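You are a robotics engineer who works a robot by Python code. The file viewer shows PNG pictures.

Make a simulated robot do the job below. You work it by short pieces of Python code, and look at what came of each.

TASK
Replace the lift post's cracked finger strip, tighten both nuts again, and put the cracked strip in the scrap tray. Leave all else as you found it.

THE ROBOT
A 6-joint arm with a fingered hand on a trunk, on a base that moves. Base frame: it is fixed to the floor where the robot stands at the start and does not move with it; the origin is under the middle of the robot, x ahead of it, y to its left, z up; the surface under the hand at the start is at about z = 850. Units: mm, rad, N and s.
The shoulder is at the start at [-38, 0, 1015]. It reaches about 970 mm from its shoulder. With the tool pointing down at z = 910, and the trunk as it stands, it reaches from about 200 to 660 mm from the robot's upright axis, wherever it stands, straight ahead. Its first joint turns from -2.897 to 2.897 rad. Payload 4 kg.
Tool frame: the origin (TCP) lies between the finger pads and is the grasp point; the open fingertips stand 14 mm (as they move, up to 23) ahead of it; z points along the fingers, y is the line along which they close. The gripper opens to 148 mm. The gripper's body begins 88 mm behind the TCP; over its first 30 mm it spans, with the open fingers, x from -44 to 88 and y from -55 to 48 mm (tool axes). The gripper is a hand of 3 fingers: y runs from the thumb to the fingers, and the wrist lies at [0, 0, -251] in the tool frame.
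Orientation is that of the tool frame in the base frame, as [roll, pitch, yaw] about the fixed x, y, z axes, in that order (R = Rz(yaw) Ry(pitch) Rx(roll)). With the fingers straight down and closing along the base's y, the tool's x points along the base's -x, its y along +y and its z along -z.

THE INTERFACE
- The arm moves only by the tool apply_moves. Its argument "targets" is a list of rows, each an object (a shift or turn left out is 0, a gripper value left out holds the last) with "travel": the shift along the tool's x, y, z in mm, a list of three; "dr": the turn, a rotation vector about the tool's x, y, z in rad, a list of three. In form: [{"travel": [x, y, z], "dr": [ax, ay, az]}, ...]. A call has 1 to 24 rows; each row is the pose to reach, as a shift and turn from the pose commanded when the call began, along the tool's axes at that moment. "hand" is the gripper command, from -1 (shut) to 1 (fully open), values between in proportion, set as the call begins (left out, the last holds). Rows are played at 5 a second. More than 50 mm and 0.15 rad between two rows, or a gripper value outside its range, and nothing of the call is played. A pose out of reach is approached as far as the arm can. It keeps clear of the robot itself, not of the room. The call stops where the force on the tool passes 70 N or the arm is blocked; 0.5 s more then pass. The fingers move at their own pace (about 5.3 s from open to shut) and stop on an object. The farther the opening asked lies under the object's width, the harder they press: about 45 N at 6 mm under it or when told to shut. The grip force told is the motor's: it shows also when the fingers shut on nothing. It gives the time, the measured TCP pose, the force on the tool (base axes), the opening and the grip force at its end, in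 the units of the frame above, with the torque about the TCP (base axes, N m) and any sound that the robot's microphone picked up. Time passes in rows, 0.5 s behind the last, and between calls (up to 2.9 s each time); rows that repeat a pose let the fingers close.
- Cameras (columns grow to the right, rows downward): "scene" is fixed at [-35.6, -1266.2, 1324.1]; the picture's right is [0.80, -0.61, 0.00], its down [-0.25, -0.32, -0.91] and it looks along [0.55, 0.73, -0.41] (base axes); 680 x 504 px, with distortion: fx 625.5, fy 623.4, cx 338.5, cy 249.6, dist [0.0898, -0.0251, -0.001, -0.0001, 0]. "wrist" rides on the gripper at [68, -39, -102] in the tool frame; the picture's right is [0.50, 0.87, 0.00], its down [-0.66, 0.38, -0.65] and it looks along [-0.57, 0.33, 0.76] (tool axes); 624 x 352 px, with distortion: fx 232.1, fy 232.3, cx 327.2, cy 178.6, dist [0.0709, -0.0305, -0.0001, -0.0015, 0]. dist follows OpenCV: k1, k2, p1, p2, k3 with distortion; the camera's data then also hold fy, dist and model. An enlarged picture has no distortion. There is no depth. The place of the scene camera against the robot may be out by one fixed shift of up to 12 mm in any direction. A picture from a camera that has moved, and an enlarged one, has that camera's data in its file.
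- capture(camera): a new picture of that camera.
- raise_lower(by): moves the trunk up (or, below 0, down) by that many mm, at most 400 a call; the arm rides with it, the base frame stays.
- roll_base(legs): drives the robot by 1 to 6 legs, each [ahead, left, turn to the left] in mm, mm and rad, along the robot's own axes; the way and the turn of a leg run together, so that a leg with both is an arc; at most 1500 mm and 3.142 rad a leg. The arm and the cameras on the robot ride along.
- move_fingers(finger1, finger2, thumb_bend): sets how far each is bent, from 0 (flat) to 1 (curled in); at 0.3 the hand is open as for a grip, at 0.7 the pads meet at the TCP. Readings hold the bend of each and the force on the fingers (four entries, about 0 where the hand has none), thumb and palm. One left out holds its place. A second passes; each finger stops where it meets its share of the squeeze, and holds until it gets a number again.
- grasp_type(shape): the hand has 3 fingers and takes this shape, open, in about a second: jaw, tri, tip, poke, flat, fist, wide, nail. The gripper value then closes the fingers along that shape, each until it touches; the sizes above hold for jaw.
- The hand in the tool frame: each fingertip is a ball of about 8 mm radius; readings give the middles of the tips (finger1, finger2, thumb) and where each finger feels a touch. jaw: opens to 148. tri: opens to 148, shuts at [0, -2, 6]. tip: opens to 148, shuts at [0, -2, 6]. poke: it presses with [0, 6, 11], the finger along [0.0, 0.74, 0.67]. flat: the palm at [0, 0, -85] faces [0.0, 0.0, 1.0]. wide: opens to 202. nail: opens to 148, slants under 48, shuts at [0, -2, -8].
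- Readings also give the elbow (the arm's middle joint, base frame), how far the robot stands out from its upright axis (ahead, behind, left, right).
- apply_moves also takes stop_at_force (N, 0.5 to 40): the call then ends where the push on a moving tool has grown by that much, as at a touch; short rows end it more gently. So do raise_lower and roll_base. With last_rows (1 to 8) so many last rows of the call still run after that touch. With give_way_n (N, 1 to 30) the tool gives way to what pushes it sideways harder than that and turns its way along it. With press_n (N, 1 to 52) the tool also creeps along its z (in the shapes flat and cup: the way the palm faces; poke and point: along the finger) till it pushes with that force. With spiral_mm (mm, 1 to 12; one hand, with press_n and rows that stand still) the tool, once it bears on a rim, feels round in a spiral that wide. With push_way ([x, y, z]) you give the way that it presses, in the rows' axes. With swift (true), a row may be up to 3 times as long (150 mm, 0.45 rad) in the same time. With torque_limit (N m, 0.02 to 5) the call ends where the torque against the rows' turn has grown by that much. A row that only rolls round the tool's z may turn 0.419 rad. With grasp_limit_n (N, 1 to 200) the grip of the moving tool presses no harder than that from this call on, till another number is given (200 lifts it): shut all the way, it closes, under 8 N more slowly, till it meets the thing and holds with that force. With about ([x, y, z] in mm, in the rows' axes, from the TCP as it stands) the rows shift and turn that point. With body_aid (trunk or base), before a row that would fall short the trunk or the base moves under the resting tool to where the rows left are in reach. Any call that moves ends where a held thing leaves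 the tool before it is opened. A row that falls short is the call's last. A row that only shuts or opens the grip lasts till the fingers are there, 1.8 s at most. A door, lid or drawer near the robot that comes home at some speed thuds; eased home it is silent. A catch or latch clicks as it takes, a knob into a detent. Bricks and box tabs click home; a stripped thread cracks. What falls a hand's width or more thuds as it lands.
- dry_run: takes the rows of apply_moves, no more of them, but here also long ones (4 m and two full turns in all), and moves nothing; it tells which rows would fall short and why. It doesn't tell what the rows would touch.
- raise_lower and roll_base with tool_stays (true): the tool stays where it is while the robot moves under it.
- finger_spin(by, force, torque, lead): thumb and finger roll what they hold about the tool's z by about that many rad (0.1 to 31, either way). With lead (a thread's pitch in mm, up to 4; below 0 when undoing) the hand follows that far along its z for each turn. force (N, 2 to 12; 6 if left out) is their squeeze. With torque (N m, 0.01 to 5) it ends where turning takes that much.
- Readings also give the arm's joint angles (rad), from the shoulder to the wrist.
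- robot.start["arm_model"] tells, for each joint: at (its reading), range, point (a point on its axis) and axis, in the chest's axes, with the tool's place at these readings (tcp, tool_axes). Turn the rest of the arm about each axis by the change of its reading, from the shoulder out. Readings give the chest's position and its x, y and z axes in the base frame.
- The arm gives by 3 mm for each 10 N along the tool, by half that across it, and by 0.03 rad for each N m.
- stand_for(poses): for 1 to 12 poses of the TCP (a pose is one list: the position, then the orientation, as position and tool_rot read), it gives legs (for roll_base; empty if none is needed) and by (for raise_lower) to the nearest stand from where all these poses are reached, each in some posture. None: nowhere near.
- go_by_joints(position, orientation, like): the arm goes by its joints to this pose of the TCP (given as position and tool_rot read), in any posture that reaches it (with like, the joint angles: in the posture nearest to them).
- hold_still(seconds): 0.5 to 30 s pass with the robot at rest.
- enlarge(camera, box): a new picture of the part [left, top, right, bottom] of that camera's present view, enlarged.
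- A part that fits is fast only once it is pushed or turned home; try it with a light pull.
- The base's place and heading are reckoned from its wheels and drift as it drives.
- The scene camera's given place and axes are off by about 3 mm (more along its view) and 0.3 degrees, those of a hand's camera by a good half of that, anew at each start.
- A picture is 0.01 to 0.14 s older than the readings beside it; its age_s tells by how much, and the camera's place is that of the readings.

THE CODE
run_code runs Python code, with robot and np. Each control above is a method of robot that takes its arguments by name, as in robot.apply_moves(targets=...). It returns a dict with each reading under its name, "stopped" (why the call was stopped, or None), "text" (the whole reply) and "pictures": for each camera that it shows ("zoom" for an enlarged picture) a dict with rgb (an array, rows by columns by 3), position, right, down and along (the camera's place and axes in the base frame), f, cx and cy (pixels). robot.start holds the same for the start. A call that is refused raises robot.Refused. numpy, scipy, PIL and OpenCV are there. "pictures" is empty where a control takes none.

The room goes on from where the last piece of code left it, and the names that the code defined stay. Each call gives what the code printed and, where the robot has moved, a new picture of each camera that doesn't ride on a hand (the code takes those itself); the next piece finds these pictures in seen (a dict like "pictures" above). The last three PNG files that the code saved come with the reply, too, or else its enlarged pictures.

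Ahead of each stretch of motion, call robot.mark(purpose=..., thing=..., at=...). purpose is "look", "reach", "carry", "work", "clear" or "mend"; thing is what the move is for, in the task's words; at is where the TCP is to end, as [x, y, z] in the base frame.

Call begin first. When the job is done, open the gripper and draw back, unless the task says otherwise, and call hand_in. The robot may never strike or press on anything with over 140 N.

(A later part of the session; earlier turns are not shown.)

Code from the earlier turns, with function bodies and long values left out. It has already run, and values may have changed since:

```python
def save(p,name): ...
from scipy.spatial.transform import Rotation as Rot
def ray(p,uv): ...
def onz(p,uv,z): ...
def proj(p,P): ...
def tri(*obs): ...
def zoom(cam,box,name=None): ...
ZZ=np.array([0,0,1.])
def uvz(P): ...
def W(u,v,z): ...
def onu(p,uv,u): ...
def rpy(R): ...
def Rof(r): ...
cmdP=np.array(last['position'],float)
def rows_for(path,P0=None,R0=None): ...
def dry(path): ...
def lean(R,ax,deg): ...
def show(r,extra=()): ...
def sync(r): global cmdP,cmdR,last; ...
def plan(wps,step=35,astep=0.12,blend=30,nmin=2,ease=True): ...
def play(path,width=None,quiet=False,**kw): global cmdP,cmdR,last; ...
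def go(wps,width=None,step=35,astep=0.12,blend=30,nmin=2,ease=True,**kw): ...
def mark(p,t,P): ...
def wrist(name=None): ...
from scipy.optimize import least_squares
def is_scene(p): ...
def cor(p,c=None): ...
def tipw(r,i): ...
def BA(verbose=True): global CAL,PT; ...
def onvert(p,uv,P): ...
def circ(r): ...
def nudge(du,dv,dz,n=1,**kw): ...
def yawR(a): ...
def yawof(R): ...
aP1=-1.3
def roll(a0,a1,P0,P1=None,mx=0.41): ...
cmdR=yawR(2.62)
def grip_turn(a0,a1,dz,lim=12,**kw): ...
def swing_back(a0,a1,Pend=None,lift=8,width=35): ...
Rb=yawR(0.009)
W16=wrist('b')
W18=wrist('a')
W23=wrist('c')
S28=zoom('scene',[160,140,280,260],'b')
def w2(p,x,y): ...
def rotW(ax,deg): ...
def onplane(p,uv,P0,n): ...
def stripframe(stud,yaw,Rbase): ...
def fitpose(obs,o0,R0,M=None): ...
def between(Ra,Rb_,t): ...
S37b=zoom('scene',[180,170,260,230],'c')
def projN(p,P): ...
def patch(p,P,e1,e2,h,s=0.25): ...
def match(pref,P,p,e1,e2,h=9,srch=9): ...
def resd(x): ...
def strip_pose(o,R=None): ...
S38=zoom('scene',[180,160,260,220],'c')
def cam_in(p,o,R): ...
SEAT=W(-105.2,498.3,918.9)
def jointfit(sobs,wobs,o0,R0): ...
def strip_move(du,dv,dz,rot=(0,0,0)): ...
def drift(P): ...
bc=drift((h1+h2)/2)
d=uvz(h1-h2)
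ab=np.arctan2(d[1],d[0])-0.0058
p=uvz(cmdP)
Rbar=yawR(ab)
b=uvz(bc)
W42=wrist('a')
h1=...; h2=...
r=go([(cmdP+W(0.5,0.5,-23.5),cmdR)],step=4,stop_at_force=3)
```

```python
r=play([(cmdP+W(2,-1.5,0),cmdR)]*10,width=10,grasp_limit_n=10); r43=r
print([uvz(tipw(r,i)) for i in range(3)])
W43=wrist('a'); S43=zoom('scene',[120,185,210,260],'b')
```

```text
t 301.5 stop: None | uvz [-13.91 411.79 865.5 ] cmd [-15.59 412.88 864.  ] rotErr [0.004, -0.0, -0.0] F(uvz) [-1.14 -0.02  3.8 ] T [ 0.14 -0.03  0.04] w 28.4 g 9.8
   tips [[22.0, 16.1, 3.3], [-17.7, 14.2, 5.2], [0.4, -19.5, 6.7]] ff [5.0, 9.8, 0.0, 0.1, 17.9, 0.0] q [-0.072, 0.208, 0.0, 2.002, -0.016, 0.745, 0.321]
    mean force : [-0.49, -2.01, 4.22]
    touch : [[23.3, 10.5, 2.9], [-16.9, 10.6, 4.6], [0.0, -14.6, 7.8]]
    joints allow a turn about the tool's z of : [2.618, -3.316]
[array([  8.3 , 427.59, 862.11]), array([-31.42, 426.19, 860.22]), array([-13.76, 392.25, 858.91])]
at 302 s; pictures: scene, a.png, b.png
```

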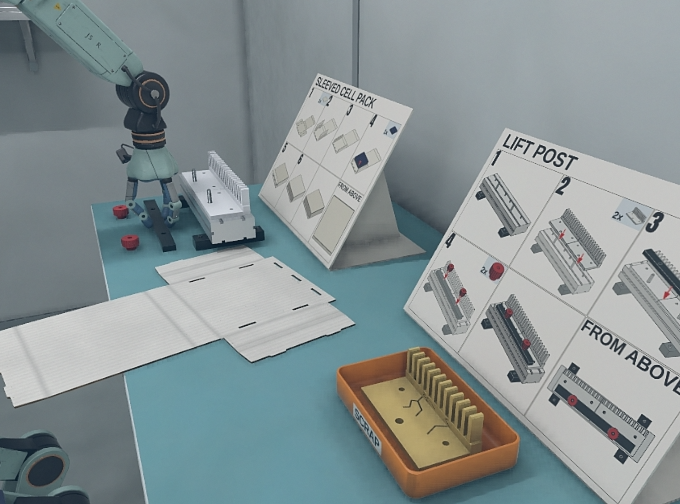

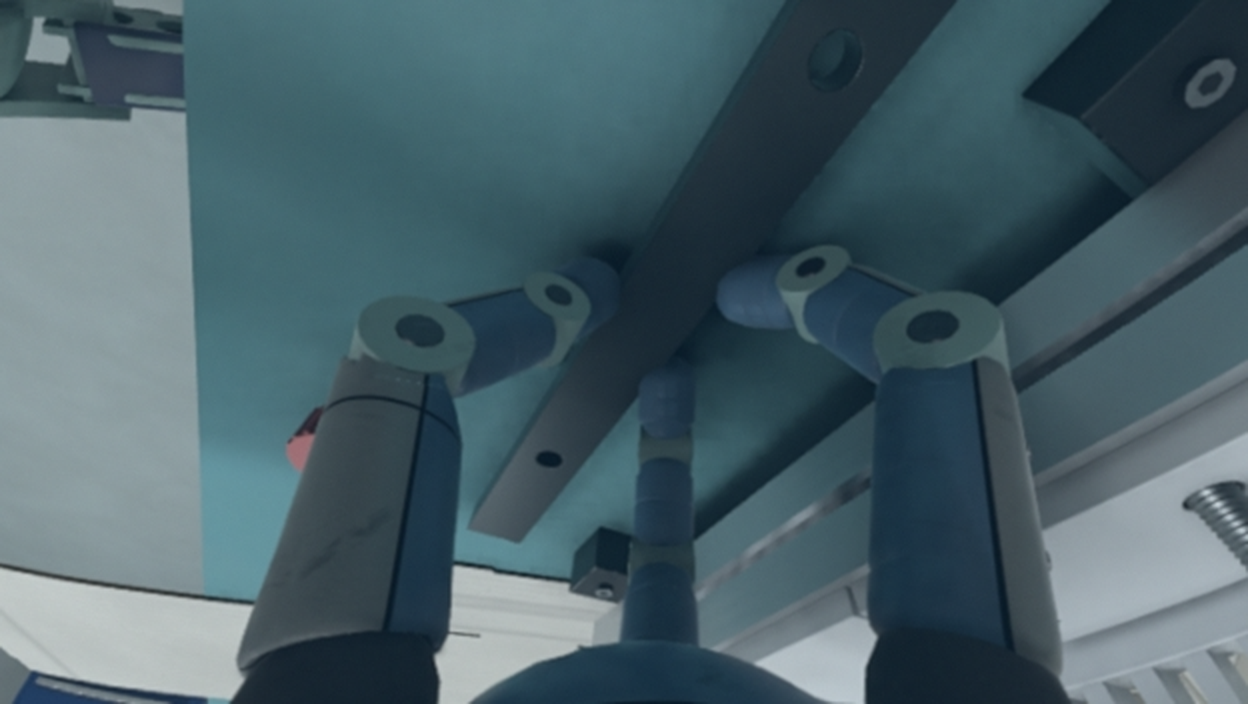

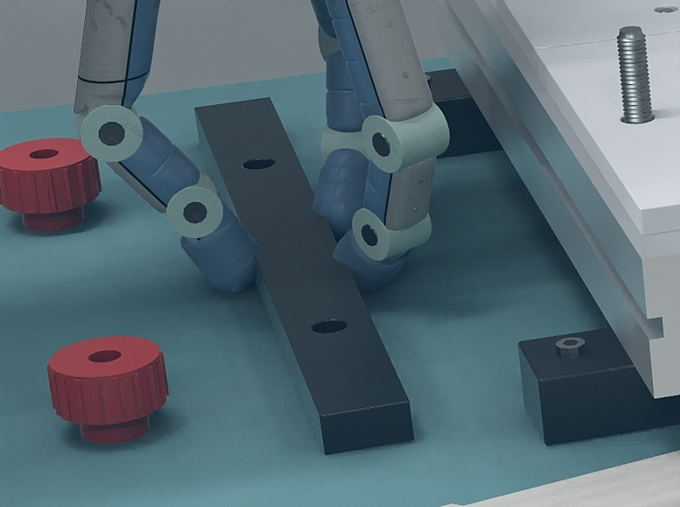

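```python
mark('carry','clamp bar',W(-32,501,936))
r=go([(cmdP+[0,0,14],cmdR)],step=5); r44=r
print([uvz(tipw(r,i)) for i in range(3)])
W44a=zoom('wrist',[360,0,480,68],'a'); W44b=zoom('wrist',[215,210,335,278],'b'); S44=zoom('scene',[120,180,210,255],'c')
```

```text
t 302.8 stop: None | uvz [-13.69 412.67 879.  ] cmd [-15.59 412.88 878.  ] rotErr [-0.0, 0.0, 0.0] F(uvz) [-0.02  0.32 -1.7 ] T [-0.01  0.01 -0.01] w 28.4 g 10.4
   tips [[23.7, 13.8, 3.8], [-17.2, 14.3, 4.6], [-0.3, -19.9, 7.2]] ff [5.7, 9.4, 0.0, 0.0, 15.1, 0.0] q [-0.072, 0.182, 0.0, 1.99, -0.014, 0.78, 0.321]
    touch : [[23.6, 8.4, 4.7], [-16.9, 8.6, 4.9], [-0.3, -16.0, 7.7]]
    joints allow a turn about the tool's z of : [2.618, -3.316]
[array([ 10.19, 426.15, 875.18]), array([-30.7 , 427.18, 874.38]), array([-14.25, 392.76, 871.83])]
at 303 s; pictures: scene, a.png, b.png, c.png
```

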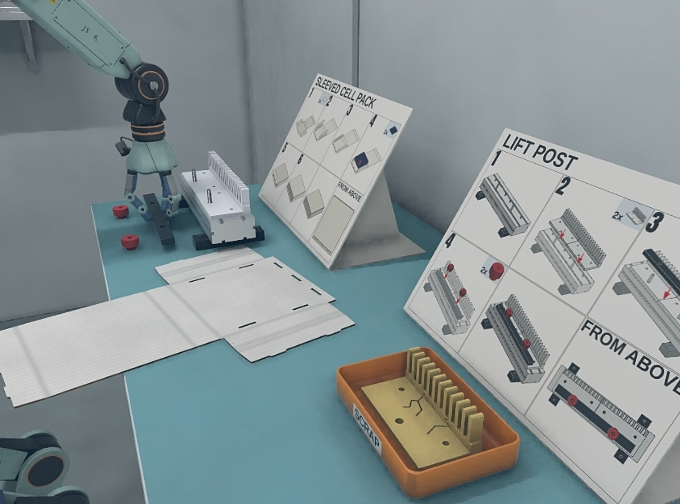

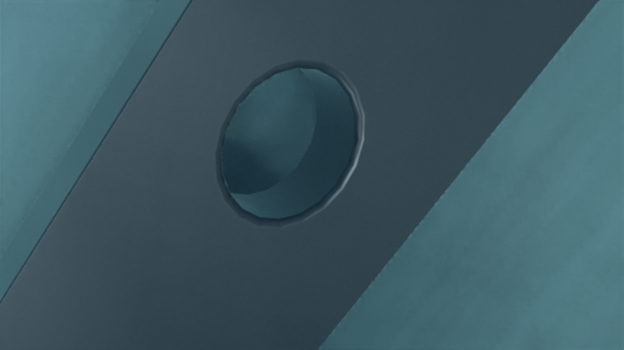

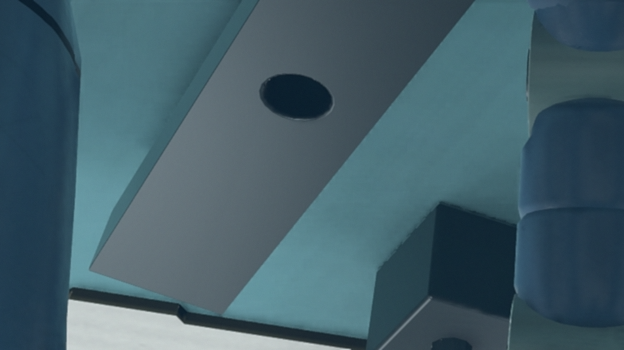

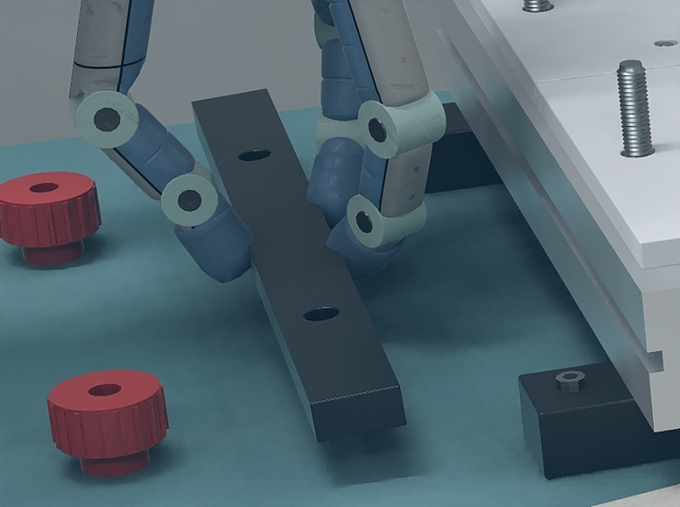

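```python
BM=dict(hA=(71.4,0,0),hB=(-71.4,0,0),cBl=(-134.4,-11.85,0),cBr=(-134.4,11.85,0),cAl=(134.4,-11.85,0),cAr=(134.4,11.85,0),bBl=(-134.4,-11.85,11.3),bBr=(-134.4,11.85,11.3))
def fit2(wobs,sobs,o0,R0,M,lines=()):
    def res(x):
        R=R0@Rot.from_rotvec(x[3:6]).as_matrix(); out=[]
        for n,p,uv in wobs:
            P=x[:3]+R@np.array(M[n]); d=(P-p['position'])@p['along']; out+=list((proj(p,P)-uv)*d/p['f'])
        for y,p,uv in lines:
            out.append((R.T@(onplane(p,uv,x[:3],R[:,2])-x[:3]))[1]-y)
        for n,p,uv in sobs:
            P=x[:3]+x[6:9]+rotW(ZZ,np.degrees(x[9]))@R@np.array(M[n]); d=(P-p['position'])@p['along']; out+=list((proj(p,P)-uv)*d/p['f'])
        return np.r_[out,x[6:9]*[.08,.08,.2],(x[9]+0.0058)*40]
    s=least_squares(res,np.r_[o0,np.zeros(7)],x_scale=[1,1,1,.01,.01,.01,1,1,1,.01]); print('res',np.round(s.fun,2),'scene shift',uvz(s.x[6:9]),s.x[9])
    return s.x[:3],R0@Rot.from_rotvec(s.x[3:6]).as_matrix()
a_,b_,s_=cor(W44a),cor(W44b),cor(S44)
ob,Rbb=fit2([('hA',a_,(290.5,143.5)),('hB',b_,(296.5,96.5)),('cBl',b_,(90,269)),('cBr',b_,(221,316))],
  [('hA',s_,(254.5,155)),('hB',s_,(321.5,313.5)),('cBl',s_,(310,403)),('cBr',s_,(400,386)),('cAl',s_,(191,102)),('cAr',s_,(266,88.5)),('bBl',s_,(317,442)),('bBr',s_,(407,424))],W(-15,410,875),Rb,BM,
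  [(-11.85,a_,(191,1)),(-11.85,a_,(1,301)),(11.85,a_,(598,1)),(11.85,a_,(319,349))])
Pt,Rt_=np.array(r44['position']),Rof(r44); hO,hR=Rt_.T@(ob-Pt),Rt_.T@Rbb
print(uvz(ob),hO,np.degrees(Rot.from_matrix(hR).as_rotvec()),'tips in bar',[Rbb.T@(tipw(r44,i)-ob) for i in range(3)])
```

```text
res [-0.01  0.05  0.28 -0.23 -0.3   0.27  0.07 -0.04 -0.04 -0.06  0.04  0.1  -0.04  0.23 -0.09  0.17  0.14  0.17 -0.14 -0.09  0.04 -0.18 -0.   -0.12
  0.24 -0.06 -0.15 -0.1   0.1   0.02  0.09 -0.09] scene shift [0.51 1.2  0.44] -0.008145444573456433
[-14.86 409.48 875.59] [-1.13 -3.2   3.42] [-3.77 -0.08  1.33] tips in bar [array([25.22, 16.35,  1.44]), array([-15.66,  17.75,   2.36]), array([  0.45, -16.93,   2.67])]
at 303 s; pictures: none, as the robot has not moved
```

```python
Rbt=rotW(ZZ,0.4)@lean(Rb,[1,0,0],-3.3)
Pb,Rtb=strip_pose(W(-33,497.8,960),Rbt); print(uvz(Pb),uvz(Rtb[:,2]))
Pb=Pb-(np.array(r44['position'])-cmdP)*0.5
p=uvz(cmdP)
r=go([(W(p[0]-4,p[1]+2,978),cmdR),(Pb+[0,0,16],Rtb),(Pb,Rtb)],step=14,blend=[30,10]); r45=r
W45a=zoom('wrist',[360,0,480,68],'a'); W45=wrist('b'); W45b=zoom('wrist',[215,210,335,278]); S45=zoom('scene',[165,150,255,217],'c')
```

```text
[-31.8  501.   963.39] [ 0.   -0.01 -1.  ]
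t 306.4 stop: None | uvz [-34.51 501.18 964.3 ] cmd [-32.75 501.1  962.89] rotErr [-0.0006, -0.0008, 0.0082] F(uvz) [ 0.41 -0.   -2.1 ] T [-0.05  0.01  0.03] w 28.2 g 9.9
   tips [[23.7, 13.8, 3.8], [-17.2, 14.3, 4.6], [0.4, -21.1, 7.1]] ff [5.8, 9.6, 0.0, 0.0, 15.4, 0.0] q [0.024, 0.257, 0.0, 1.588, 0.009, 1.11, 0.211]
    touch : [[23.3, 8.2, 5.0], [-16.5, 8.3, 5.6], [0.6, -15.8, 7.2]]
    joints allow a turn about the tool's z of : [2.793, -3.142]
at 306 s; pictures: scene, a.png, b.png, c.png
```

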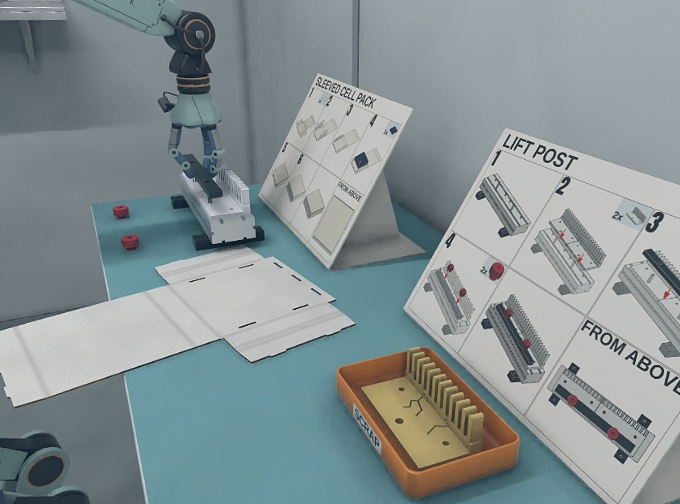

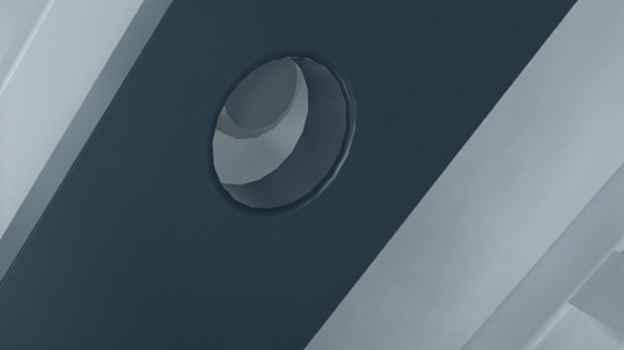

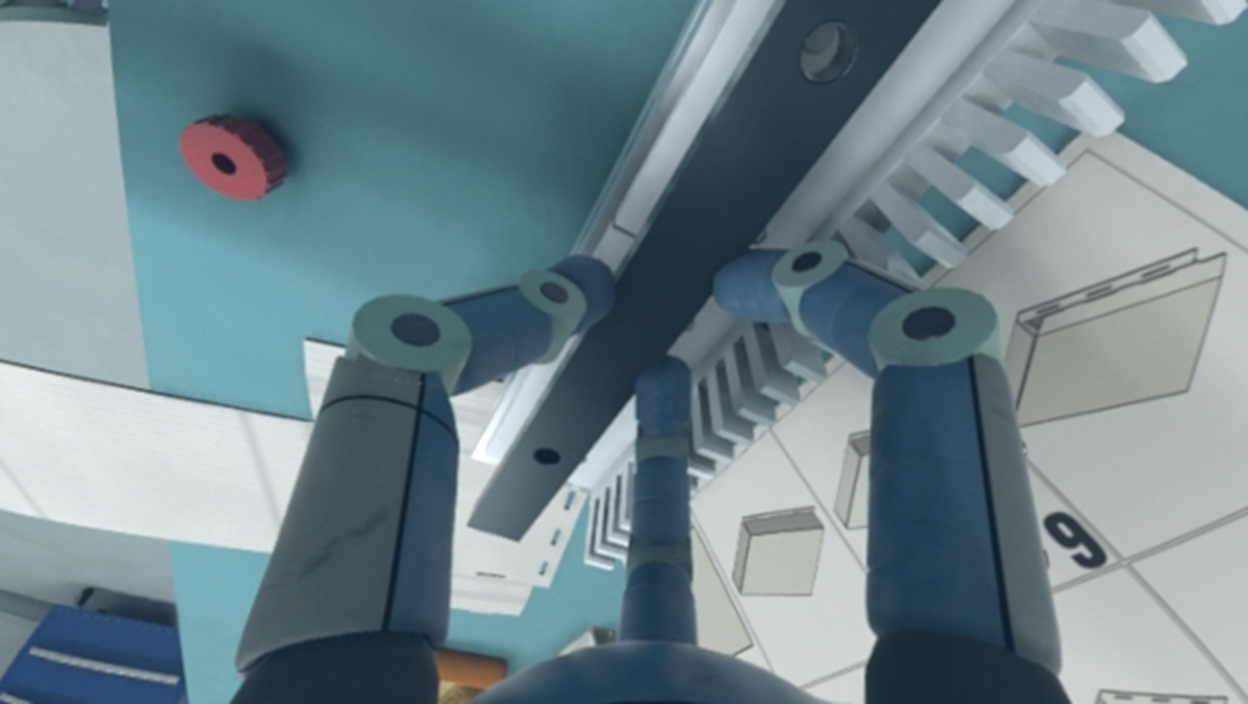

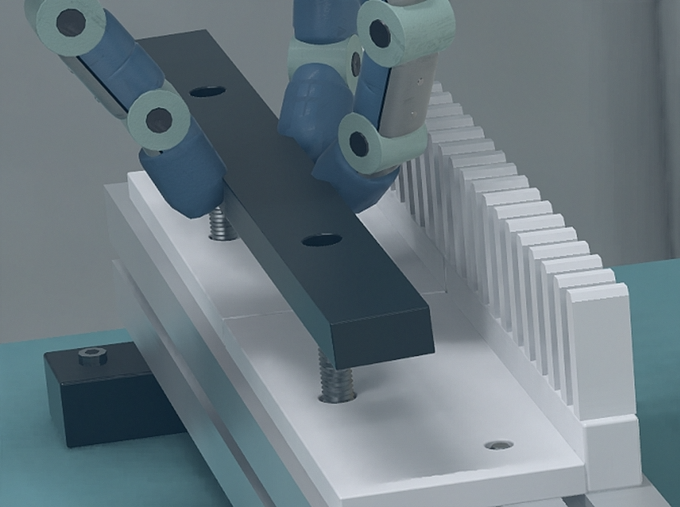

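```python
a_,s_=cor(W45a),cor(S45)
Pt,Rt_=np.array(r45['position']),Rof(r45); zt=(Pt+Rt_@hO)[2]
hA=onz(a_,(282.5,132),zt); sA=onz(a_,(261,91),944.9); print(zt,uvz(hA),uvz(sA),'hole-stud',uvz(hA-sA))
STA=onu(cor(S38),(119,78),37.6); STB=onu(cor(S37b),(245.5,164),-105.2); print(uvz(STA),uvz(STB))
du=uvz(hA-sA)[0]
for n,uv,u in [('hA',(207.5,91),37.6),('hB',(322,239.5),-105.2),('cBl',(330,322),-168.2),('cBr',(429,306),-168.2),('cAr',(206,29),100.6)]: print(n,uvz(onu(s_,uv,u+du)))
print(uvz(onz(*w2(W45,546.5,456.5),zt)))
```

```text
960.9064538431629 [ 39.23 496.12 960.91] [ 41.08 497.86 944.9 ] hole-stud [-1.85 -1.74 16.01]
[ 37.6  499.28 944.86] [-105.2   498.29  944.8 ]
hA [ 35.75 498.01 960.81]
hB [-107.05  497.31  960.57]
cBl [-170.05  484.98  960.34]
cBr [-170.05  508.75  961.2 ]
cAr [ 98.75 510.4  961.08]
[-103.67  495.79  960.91]
at 306 s; pictures: none, as the robot has not moved
```

```python
r=go([(cmdP+W(1.7,1.0,-1.5),cmdR),(cmdP+W(1.7,1.0,-31.5),cmdR)],step=3,blend=[1],stop_at_force=3.5); r46=r
W46=wrist('a'); S46=zoom('scene',[165,150,255,217],'b')
```

```text
t 310.0 stop: stopped in row 14: the force on the tool changed by as much as was asked; the commanded pose now lies on the row's line, as far along as the tool got | uvz [-29.76 501.21 934.7 ] cmd [-29.76 501.21 934.7 ] rotErr [0.0, 0.0, 0.0] F(uvz) [-1.07 -0.14  0.2 ] T [ 0.04  0.01 -0.05] w 28.6 g 9.7
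   tips [[23.7, 13.8, 3.8], [-17.2, 14.3, 4.6], [0.4, -21.1, 7.1]] ff [6.0, 9.7, 0.1, 0.0, 15.8, 0.0] q [0.019, 0.291, 0.0, 1.625, 0.009, 1.038, 0.216]
    touch : [[22.7, 8.5, 4.4], [-16.7, 8.2, 5.8], [0.3, -15.9, 7.5]]
    joints allow a turn about the tool's z of : [2.793, -3.142]
    stopped in row 14 : the force on the tool changed by as much as was asked; the commanded pose now lies on the row's line, as far along as the tool got
at 310 s; pictures: scene, a.png, b.png
```

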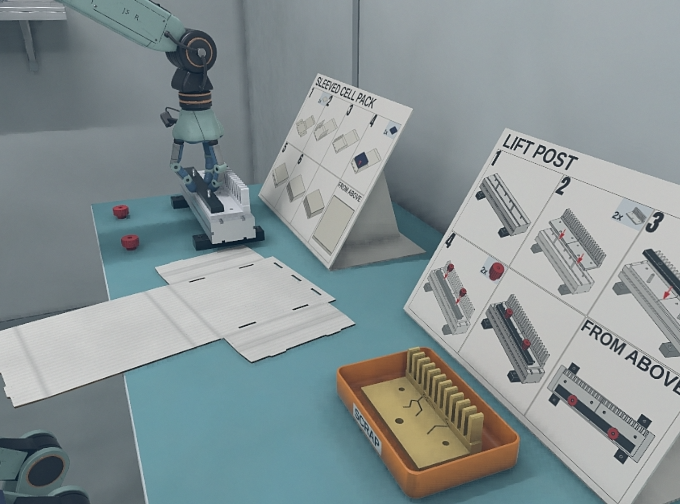

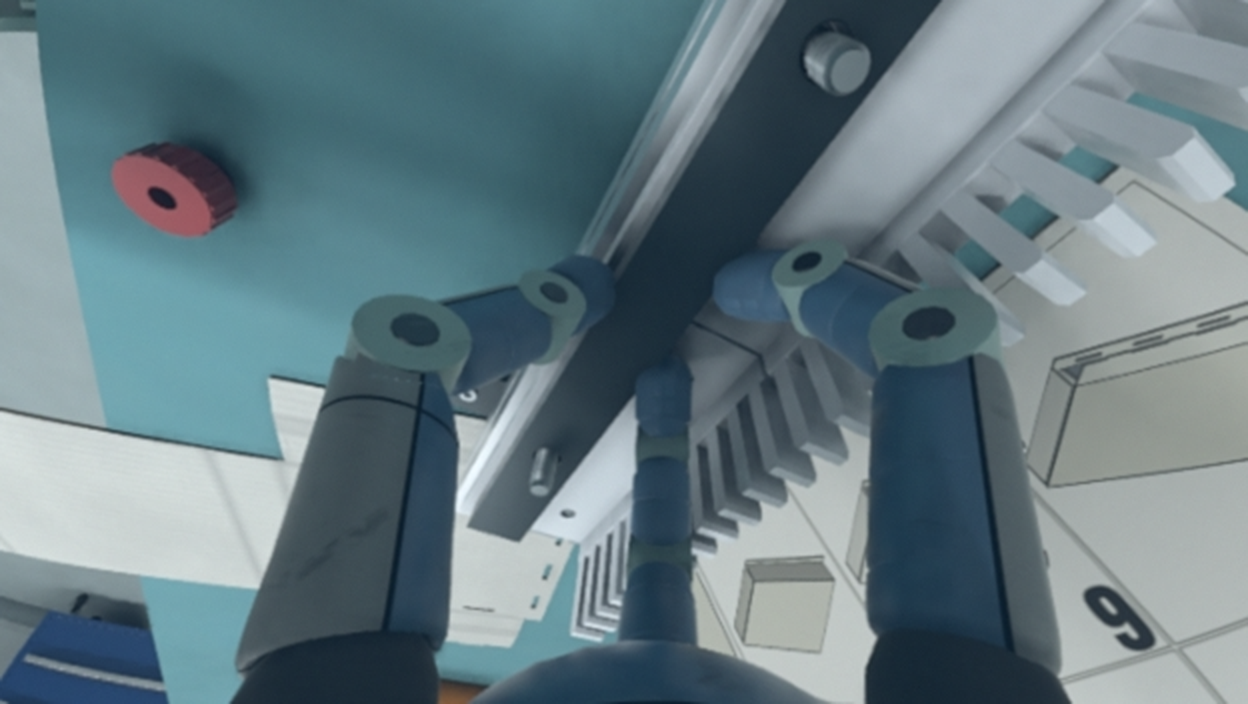

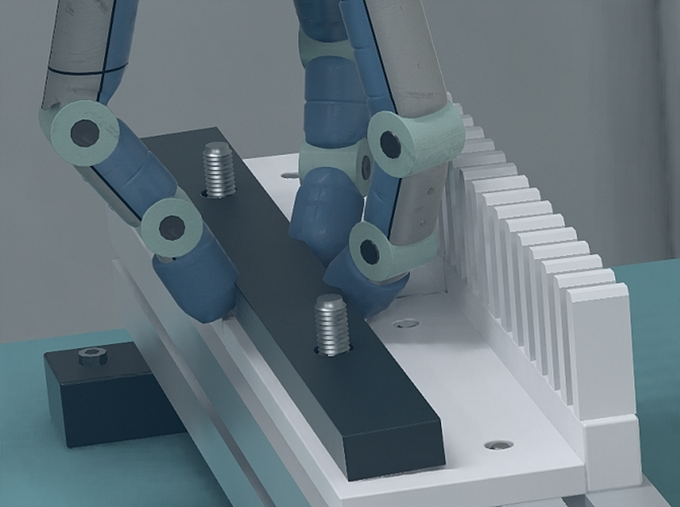

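```python
n1=uvz(onz(*w2(W46,162,198),872.4)); n1b=uvz(onz(*w2(W45,224,163.5),872.4)); n10=uvz(onz(*w2(W18,175.5,209.5),872.4)); print(n1,n1b,n10,uvz(onz(*w2(W16,227,186.5),872.4)))
print('stud A now',uvz(onz(*w2(W46,851,71),944.9)),'before',uvz(onz(*w2(W18,868,80),944.9)))
mark('clear','clamp bar',cmdP+[0,0,50])
r=nudge(0,-0.5,0,n=3,width=62)
S47=zoom('scene',[165,150,255,217],'c')
G1=W(66,348.5,872)
mark('reach','first nut',G1)
p=uvz(cmdP)
r=go([(W(p[0],p[1],988),cmdR),(W(50,375,980),yawR(-0.9)),(G1+[0,0,62],yawR(aP1)),(G1+[0,0,20],yawR(aP1))],step=26,blend=[25,45,25]); r47=r
W47=zoom('wrist',[260,90,400,200],'a'); W47f=wrist('b')
```

```text
[-107.1   348.61  872.4 ] [-107.56  346.12  872.4 ] [-109.21  346.12  872.4 ] [-109.46  345.32  872.4 ]
stud A now [ 41.3  499.14 944.9 ] before [ 38.29 498.67 944.9 ]
t 311.7 stop: None | uvz [-29.93 500.54 933.4 ] cmd [-29.76 500.71 934.7 ] rotErr [-0.001, 0.004, -0.001] F(uvz) [-0.43  0.73  1.  ] T [-0.02  0.01 -0.04] w 63.0 g 0.0
   tips [[34.0, 20.2, 6.3], [-33.4, 19.5, 6.3], [-0.6, -38.4, 5.6]] ff [0.0, 0.4, 0.0, 0.0, 0.1, 0.0] q [0.017, 0.29, 0.0, 1.63, 0.009, 1.035, 0.218]
    touch : [None, [-31.8, 23.2, 15.5], None]
    joints allow a turn about the tool's z of : [2.793, -3.142]
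t 315.5 stop: None | uvz [ 65.22 349.48 892.3 ] cmd [ 66.  348.5 892. ] rotErr [-0.0006, 0.003, -0.003] F(uvz) [-1.23  0.83  0.3 ] T [ 0.01 -0.   -0.02] w 62.9 g 0.1
   tips [[34.0, 20.2, 6.3], [-33.4, 19.5, 6.3], [-0.6, -38.4, 5.6]] ff [0.0, 0.0, 0.0, 0.0, 0.1, 0.0] q [-0.325, 0.117, 0.0, 2.061, -0.086, 0.785, -0.674]
    joints allow a turn about the tool's z of : [3.665, -2.269]
at 316 s; pictures: scene, c.png, a.png, b.png
```

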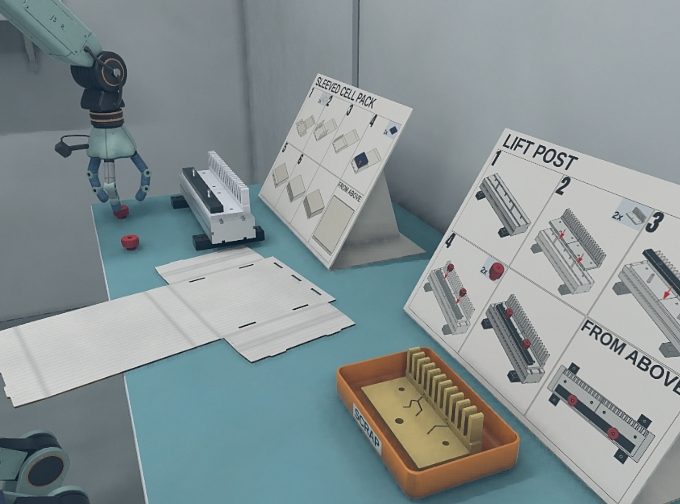

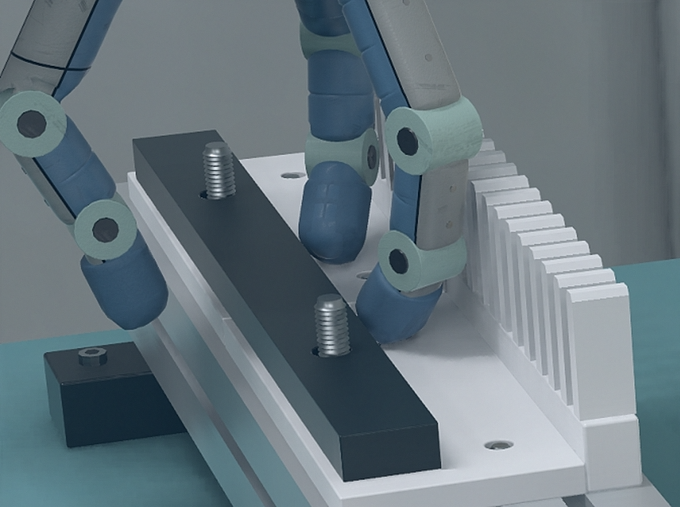

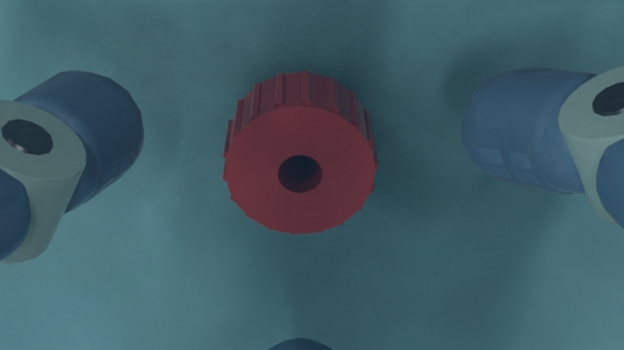

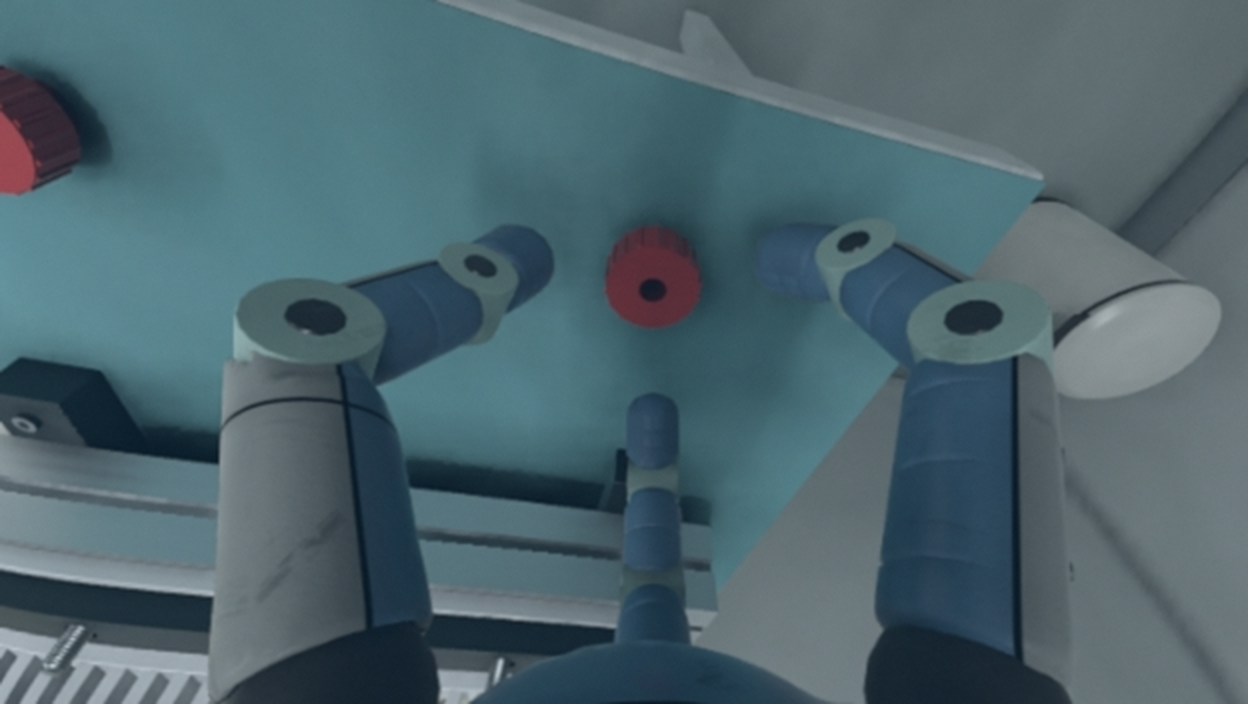

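```python
n=onz(cor(W47),(299.5,173.5),872.5); off=n-np.array(r47['position']); print(uvz(n),uvz(off))
G=cmdP+off*[0.8,0.8,0]; G[2]=872
r=go([(G,cmdR)],width=38,step=8)
r=play([(cmdP,cmdR)]*4,width=18,grasp_limit_n=10); print(circ(r))
if r['grasp_force']<7: r=play([(cmdP,cmdR)]*1)
r48=r; W48=zoom('wrist',[260,110,400,220])
CA=W(40.8,498.6,0)
mark('carry','first nut',CA+[0,0,959])
p=uvz(cmdP)
r=go([(W(p[0],p[1],975),yawR(-1.7)),(CA+W(0,-25,995),yawR(-2.55)),(CA+[0,0,988],yawR(-2.62)),(CA+[0,0,971],yawR(-2.62))],step=22,blend=[45,15,8]); r49=r
W49=zoom('wrist',[260,90,400,200],'a'); W49f=wrist('b'); S49=zoom('scene',[160,135,240,195],'c')
```

```text
[ 64.34 348.7  872.5 ] [ -0.88  -0.78 -19.8 ]
t 316.8 stop: None | uvz [ 64.29 347.03 872.1 ] cmd [ 65.29 347.88 872.  ] rotErr [-0.0006, 0.001, -0.003] F(uvz) [-0.9 -0.7  0.7] T [ 0.    0.01 -0.01] w 39.8 g 0.0
   tips [[23.5, 13.4, 5.3], [-23.2, 12.7, 4.8], [-0.6, -27.5, 6.3]] ff [0.1, 0.0, 0.0, 0.0, 0.1, 0.0] q [-0.319, 0.148, 0.0, 2.086, -0.089, 0.726, -0.672]
    joints allow a turn about the tool's z of : [3.665, -2.269]
t 318.5 stop: None | uvz [ 64.44 347.2  872.2 ] cmd [ 65.29 347.88 872.  ] rotErr [-0.0006, 0.001, -0.003] F(uvz) [ 0.29 -0.07 -0.3 ] T [-0.07  0.03 -0.02] w 27.4 g 7.1
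   tips [[16.6, 10.0, 5.5], [-18.4, 10.2, 5.4], [0.0, -20.4, 4.7]] ff [5.8, 5.0, 0.0, 0.0, 5.5, 0.0] q [-0.319, 0.148, 0.0, 2.086, -0.089, 0.726, -0.672]
    mean force : [-0.08, 0.04, 0.18]
    touch : [[11.8, 6.9, 4.7], [-12.9, 7.0, 4.9], [-0.2, -14.9, 5.6]]
    joints allow a turn about the tool's z of : [3.665, -2.269]
(array([ 64.05, 348.08]), np.float64(20.27847600787554), array([866.72, 866.79, 867.49]))
t 322.1 stop: None | uvz [ 39.67 497.57 971.9 ] cmd [ 40.8 498.6 971. ] rotErr [0.0016, -0.004, -0.0002] F(uvz) [ 0.61 -0.05 -0.4 ] T [-0.    0.02 -0.03] w 26.3 g 10.0
   tips [[16.6, 10.2, 5.2], [-18.1, 8.7, 4.8], [0.0, -20.4, 4.7]] ff [7.8, 7.4, 0.0, 0.0, 8.3, 0.0] q [-0.126, 0.295, 0.0, 1.508, -0.024, 1.145, -2.236]
    touch : [[12.3, 6.9, 5.9], [-12.8, 7.2, 5.8], [-0.4, -15.3, 5.0]]
    joints allow a turn about the tool's z of : [5.236, -0.698]
at 322 s; pictures: scene, a.png, b.png, c.png
```

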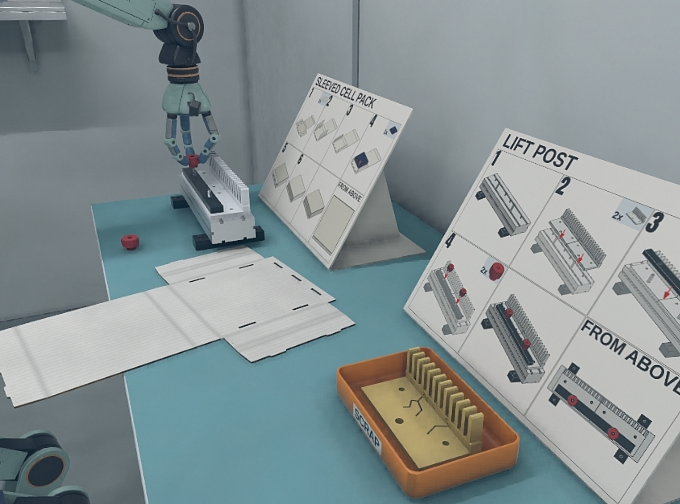

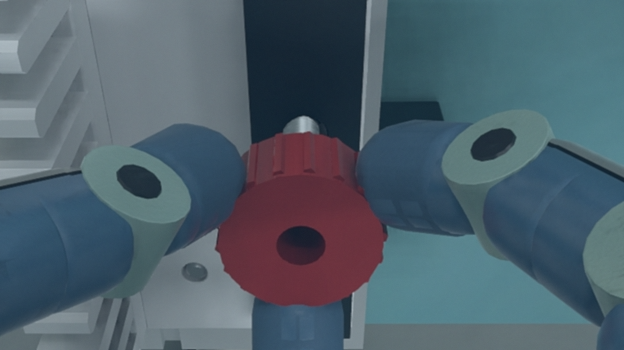

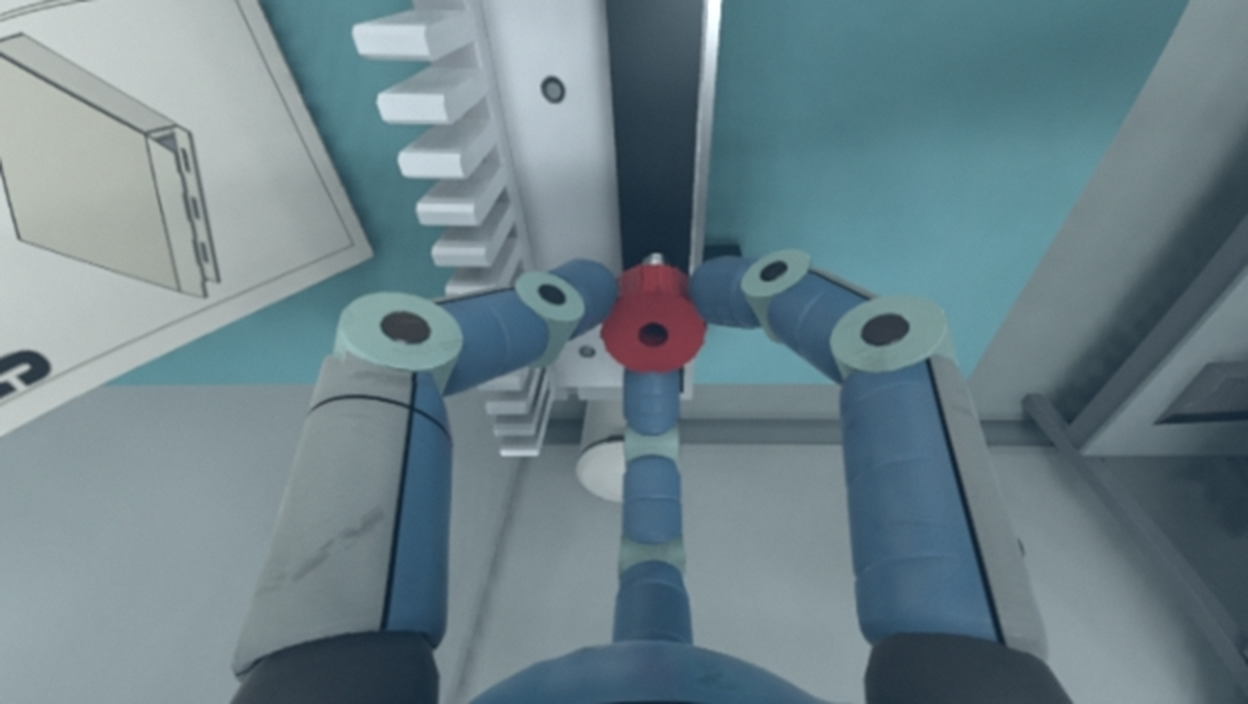

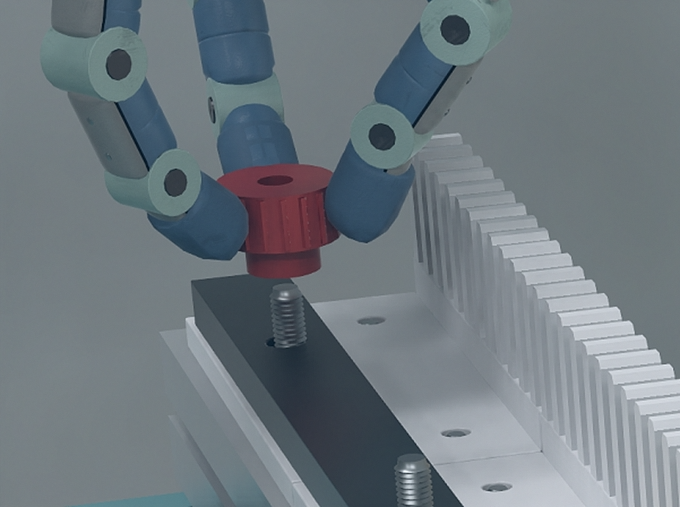

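```python
pa=onz(*w2(W49f,553,89.5),918.9); pb=onz(cor(W49),(195,271.5),918.9); d=(pb-pa)/np.linalg.norm(pb-pa)
stud=(pa+pb)/2+29*np.cross(ZZ,d); print(uvz(pa),uvz(pb),np.linalg.norm(pb-pa),'stud',uvz(stud))
nt=onz(cor(W49),(301,245.5),r49['position'][2]+0.3); print('nut top',uvz(nt))
print('stud base front edge',uvz(onz(cor(W49),(301,115.5),930.6)))
print('scene nut top',uvz(onu(cor(S49),(274.5,180),37.6)),'bottom',uvz(onu(cor(S49),(284.5,267),37.6)),'stud',uvz(onu(cor(S49),(285.5,288),37.6)))
```

```text
[ -7.66 527.62 918.9 ] [ 90.99 527.72 918.9 ] 98.65919233026561 stud [ 41.69 498.67 918.9 ]
nut top [ 40.38 498.59 972.2 ]
stud base front edge [ 37.99 498.75 930.6 ]
scene nut top [ 37.6  499.23 971.89] bottom [ 37.6  499.69 949.9 ] stud [ 37.6  499.46 944.59]
at 322 s; pictures: none, as the robot has not moved
```

```python
r=go([(cmdP+W(1.2,0,-1.5),cmdR),(cmdP+W(1.2,0,-17),cmdR)],step=2,blend=[1],stop_at_force=3); r50=r
W50=zoom('wrist',[260,90,400,200],'a'); S50=zoom('scene',[160,135,240,195],'b')
```

```text
t 324.5 stop: stopped in row 9: the force on the tool changed by as much as was asked; the commanded pose now lies on the row's line, as far along as the tool got | uvz [ 40.72 498.85 957.9 ] cmd [ 40.72 498.85 957.9 ] rotErr [0.0, 0.0, 0.0] F(uvz) [ 2.1  -1.87 -0.6 ] T [ 0.03  0.03 -0.01] w 27.5 g 9.5
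   tips [[16.8, 9.9, 4.6], [-18.1, 8.7, 4.8], [0.0, -20.4, 4.7]] ff [8.4, 7.8, 0.0, 0.0, 7.5, 0.1] q [-0.126, 0.309, 0.0, 1.525, -0.024, 1.114, -2.234]
    touch : [[12.9, 7.0, 5.8], [-13.7, 6.4, 4.8], [0.1, -13.2, 5.7]]
    joints allow a turn about the tool's z of : [5.236, -0.698]
    stopped in row 9 : the force on the tool changed by as much as was asked; the commanded pose now lies on the row's line, as far along as the tool got
at 324 s; pictures: scene, a.png, b.png
```

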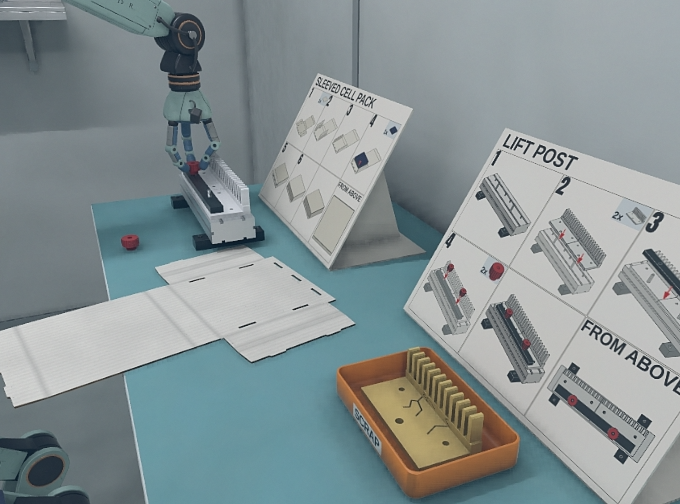

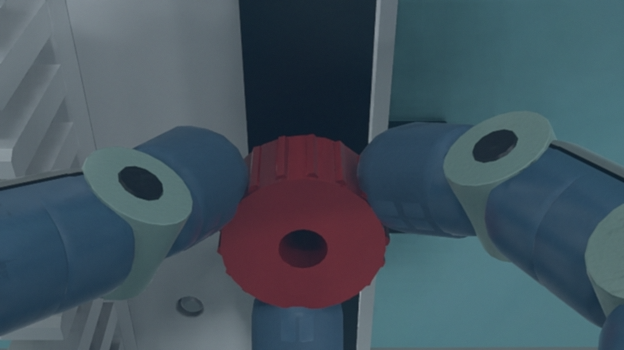

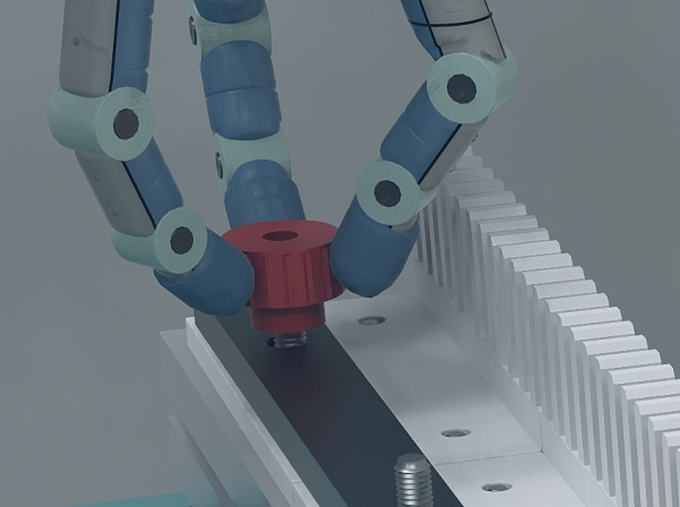

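```python
mark('work','first nut',CA+[0,0,953])
P=cmdP+W(0.5,-0.4,-0.6)
r=play([(P,yawR(-2.62))]+roll(-2.62,2.5,P,P+[0,0,-1.0]),torque_limit=0.3)
S51=zoom('scene',[160,135,240,195],'a'); W51=zoom('wrist',[260,90,400,200],'b')
```

```text
t 328.0 stop: None | uvz [ 41.47 498.97 956.  ] cmd [ 41.22 498.45 956.3 ] rotErr [-0.0026, -0.004, -0.003] F(uvz) [ 0.55 -2.72 -0.5 ] T [ 0.   -0.02  0.03] w 26.7 g 10.2
   tips [[16.8, 9.9, 4.6], [-17.8, 9.9, 5.2], [-0.2, -18.6, 5.5]] ff [8.4, 8.6, 0.0, 0.0, 8.4, 0.0] q [-0.124, 0.316, 0.0, 1.518, -0.021, 1.121, 2.883]
    touch : [[12.0, 7.2, 5.2], [-12.9, 6.7, 5.2], [0.3, -13.5, 4.7]]
    joints allow a turn about the tool's z of : [0.0, -5.76]
at 328 s; pictures: scene, a.png, b.png
```

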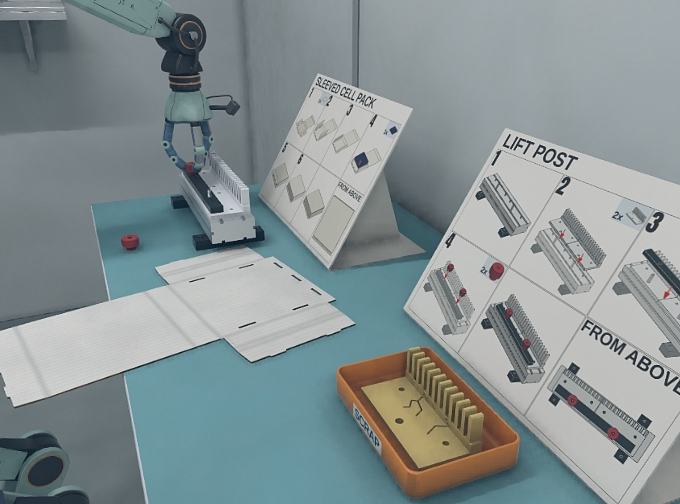

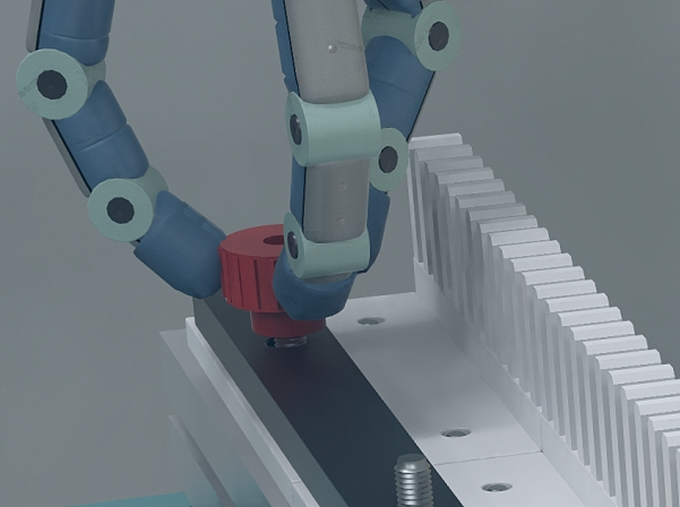

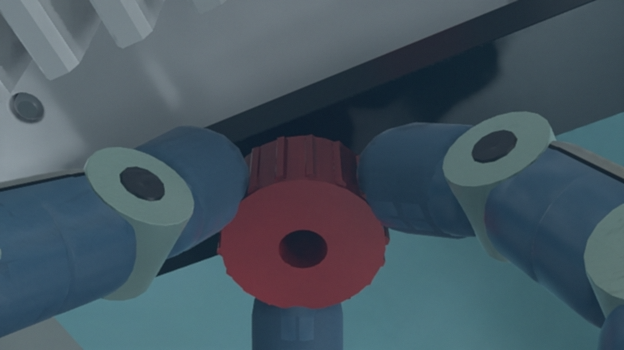

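```python
def swing_back(a0,a1,Pend=None,lift=8,width=35):
    P=cmdP.copy(); Pend=P if Pend is None else Pend; up=np.array([0,0,lift])
    return play([(P,cmdR),(P+up,yawR(a0))]+roll(a0,a1,P+up,Pend+up)+[(Pend,yawR(a1))],width=width,quiet=True)
for k in range(4):
    r=swing_back(2.5,-2.62,cmdP+(W(0,-0.4,0.5) if k==0 else 0))
    if r['stopped']: show(r); break
    r=grip_turn(-2.62,2.5,-1.02,torque_limit=0.15)
    if r['stopped']: break
print(k,yawof(cmdR))
S52=zoom('scene',[160,135,240,195],'a'); W52=zoom('wrist',[260,90,400,200],'b')
```

```text
grip 27.3 8.4 (array([ 41.61, 499.14]), np.float64(20.04141179569884), array([951.83, 951.26, 952.21])) [-0.44 -0.51  0.1 ]
t 337.0 stop: None | uvz [ 40.91 498.81 955.2 ] cmd [ 41.22 498.05 955.78] rotErr [-0.0016, -0.002, 0.001] F(uvz) [-0.14  3.13  1.9 ] T [-0.02  0.   -0.01] w 26.9 g 12.1
   tips [[15.6, 10.4, 4.9], [-17.4, 10.4, 5.3], [-0.2, -20.4, 4.4]] ff [10.4, 9.5, 0.0, 0.0, 10.7, 0.0] q [-0.126, 0.314, 0.0, 1.524, -0.024, 1.117, 2.887]
    touch : [[10.5, 7.7, 4.9], [-13.1, 6.8, 5.0], [-0.3, -15.2, 4.9]]
    joints allow a turn about the tool's z of : [0.0, -5.76]
  grip 27.9 11.4 (array([ 41.4 , 498.61]), np.float64(20.196646395084663), array([950.03, 950.22, 950.35])) [-0.27  0.17  0.2 ]
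t 345.8 stop: None | uvz [ 40.45 499.02 955.5 ] cmd [ 41.22 498.05 954.76] rotErr [-0.0056, -0.004, -0.0031] F(uvz) [ 0.41 -0.41 -0.3 ] T [ 0.01 -0.01  0.04] w 28.1 g 12.4
   tips [[17.0, 9.4, 5.2], [-18.9, 9.9, 4.7], [-0.1, -19.6, 4.6]] ff [10.2, 10.2, 0.0, 0.2, 9.4, 0.0] q [-0.126, 0.318, 0.0, 1.522, -0.024, 1.119, 2.885]
    touch : [[12.6, 6.7, 5.3], [-14.6, 7.1, 4.4], [0.9, -14.6, 5.0]]
    joints allow a turn about the tool's z of : [0.0, -5.76]
  grip 24.5 12.2 (array([ 41.73, 498.93]), np.float64(20.168812927008783), array([946.96, 947.19, 947.85])) [-0.12  1.16  0.3 ]
t 354.2 stop: None | uvz [ 40.83 496.87 951.9 ] cmd [ 41.22 498.05 953.74] rotErr [-0.0066, -0.001, -0.0] F(uvz) [ 0.72 -2.04 -0.3 ] T [-0.02  0.03  0.07] w 24.3 g 12.6
   tips [[16.9, 9.9, 6.2], [-17.5, 10.1, 5.8], [-0.7, -19.2, 5.9]] ff [9.0, 10.6, 0.1, 0.0, 9.8, 0.0] q [-0.127, 0.321, 0.0, 1.524, -0.028, 1.115, 2.889]
    touch : [[13.1, 7.4, 5.5], [-13.9, 7.5, 6.2], [-0.4, -16.0, 6.3]]
    joints allow a turn about the tool's z of : [0.0, -5.76]
  grip 25.0 7.5 (array([ 42.15, 498.04]), np.float64(19.67886632901281), array([946.28, 946.37, 946.15])) [-1.62  0.1   0.4 ]
t 363.1 stop: None | uvz [ 41.08 498.66 951.4 ] cmd [ 41.22 498.05 952.72] rotErr [0.0016, 0.0, 0.005] F(uvz) [ 2.83 -3.09  0.1 ] T [-0.02  0.01  0.05] w 24.4 g 11.8
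   tips [[17.3, 9.6, 5.5], [-17.6, 9.9, 5.3], [0.5, -19.0, 5.7]] ff [9.9, 11.4, 0.0, 0.0, 11.6, 0.0] q [-0.124, 0.316, 0.0, 1.532, -0.023, 1.101, 2.889]
    touch : [[13.2, 6.5, 5.2], [-13.1, 8.4, 4.7], [0.1, -13.8, 6.0]]
    joints allow a turn about the tool's z of : [0.0, -5.76]
3 2.5
at 363 s; pictures: scene, a.png, b.png
```

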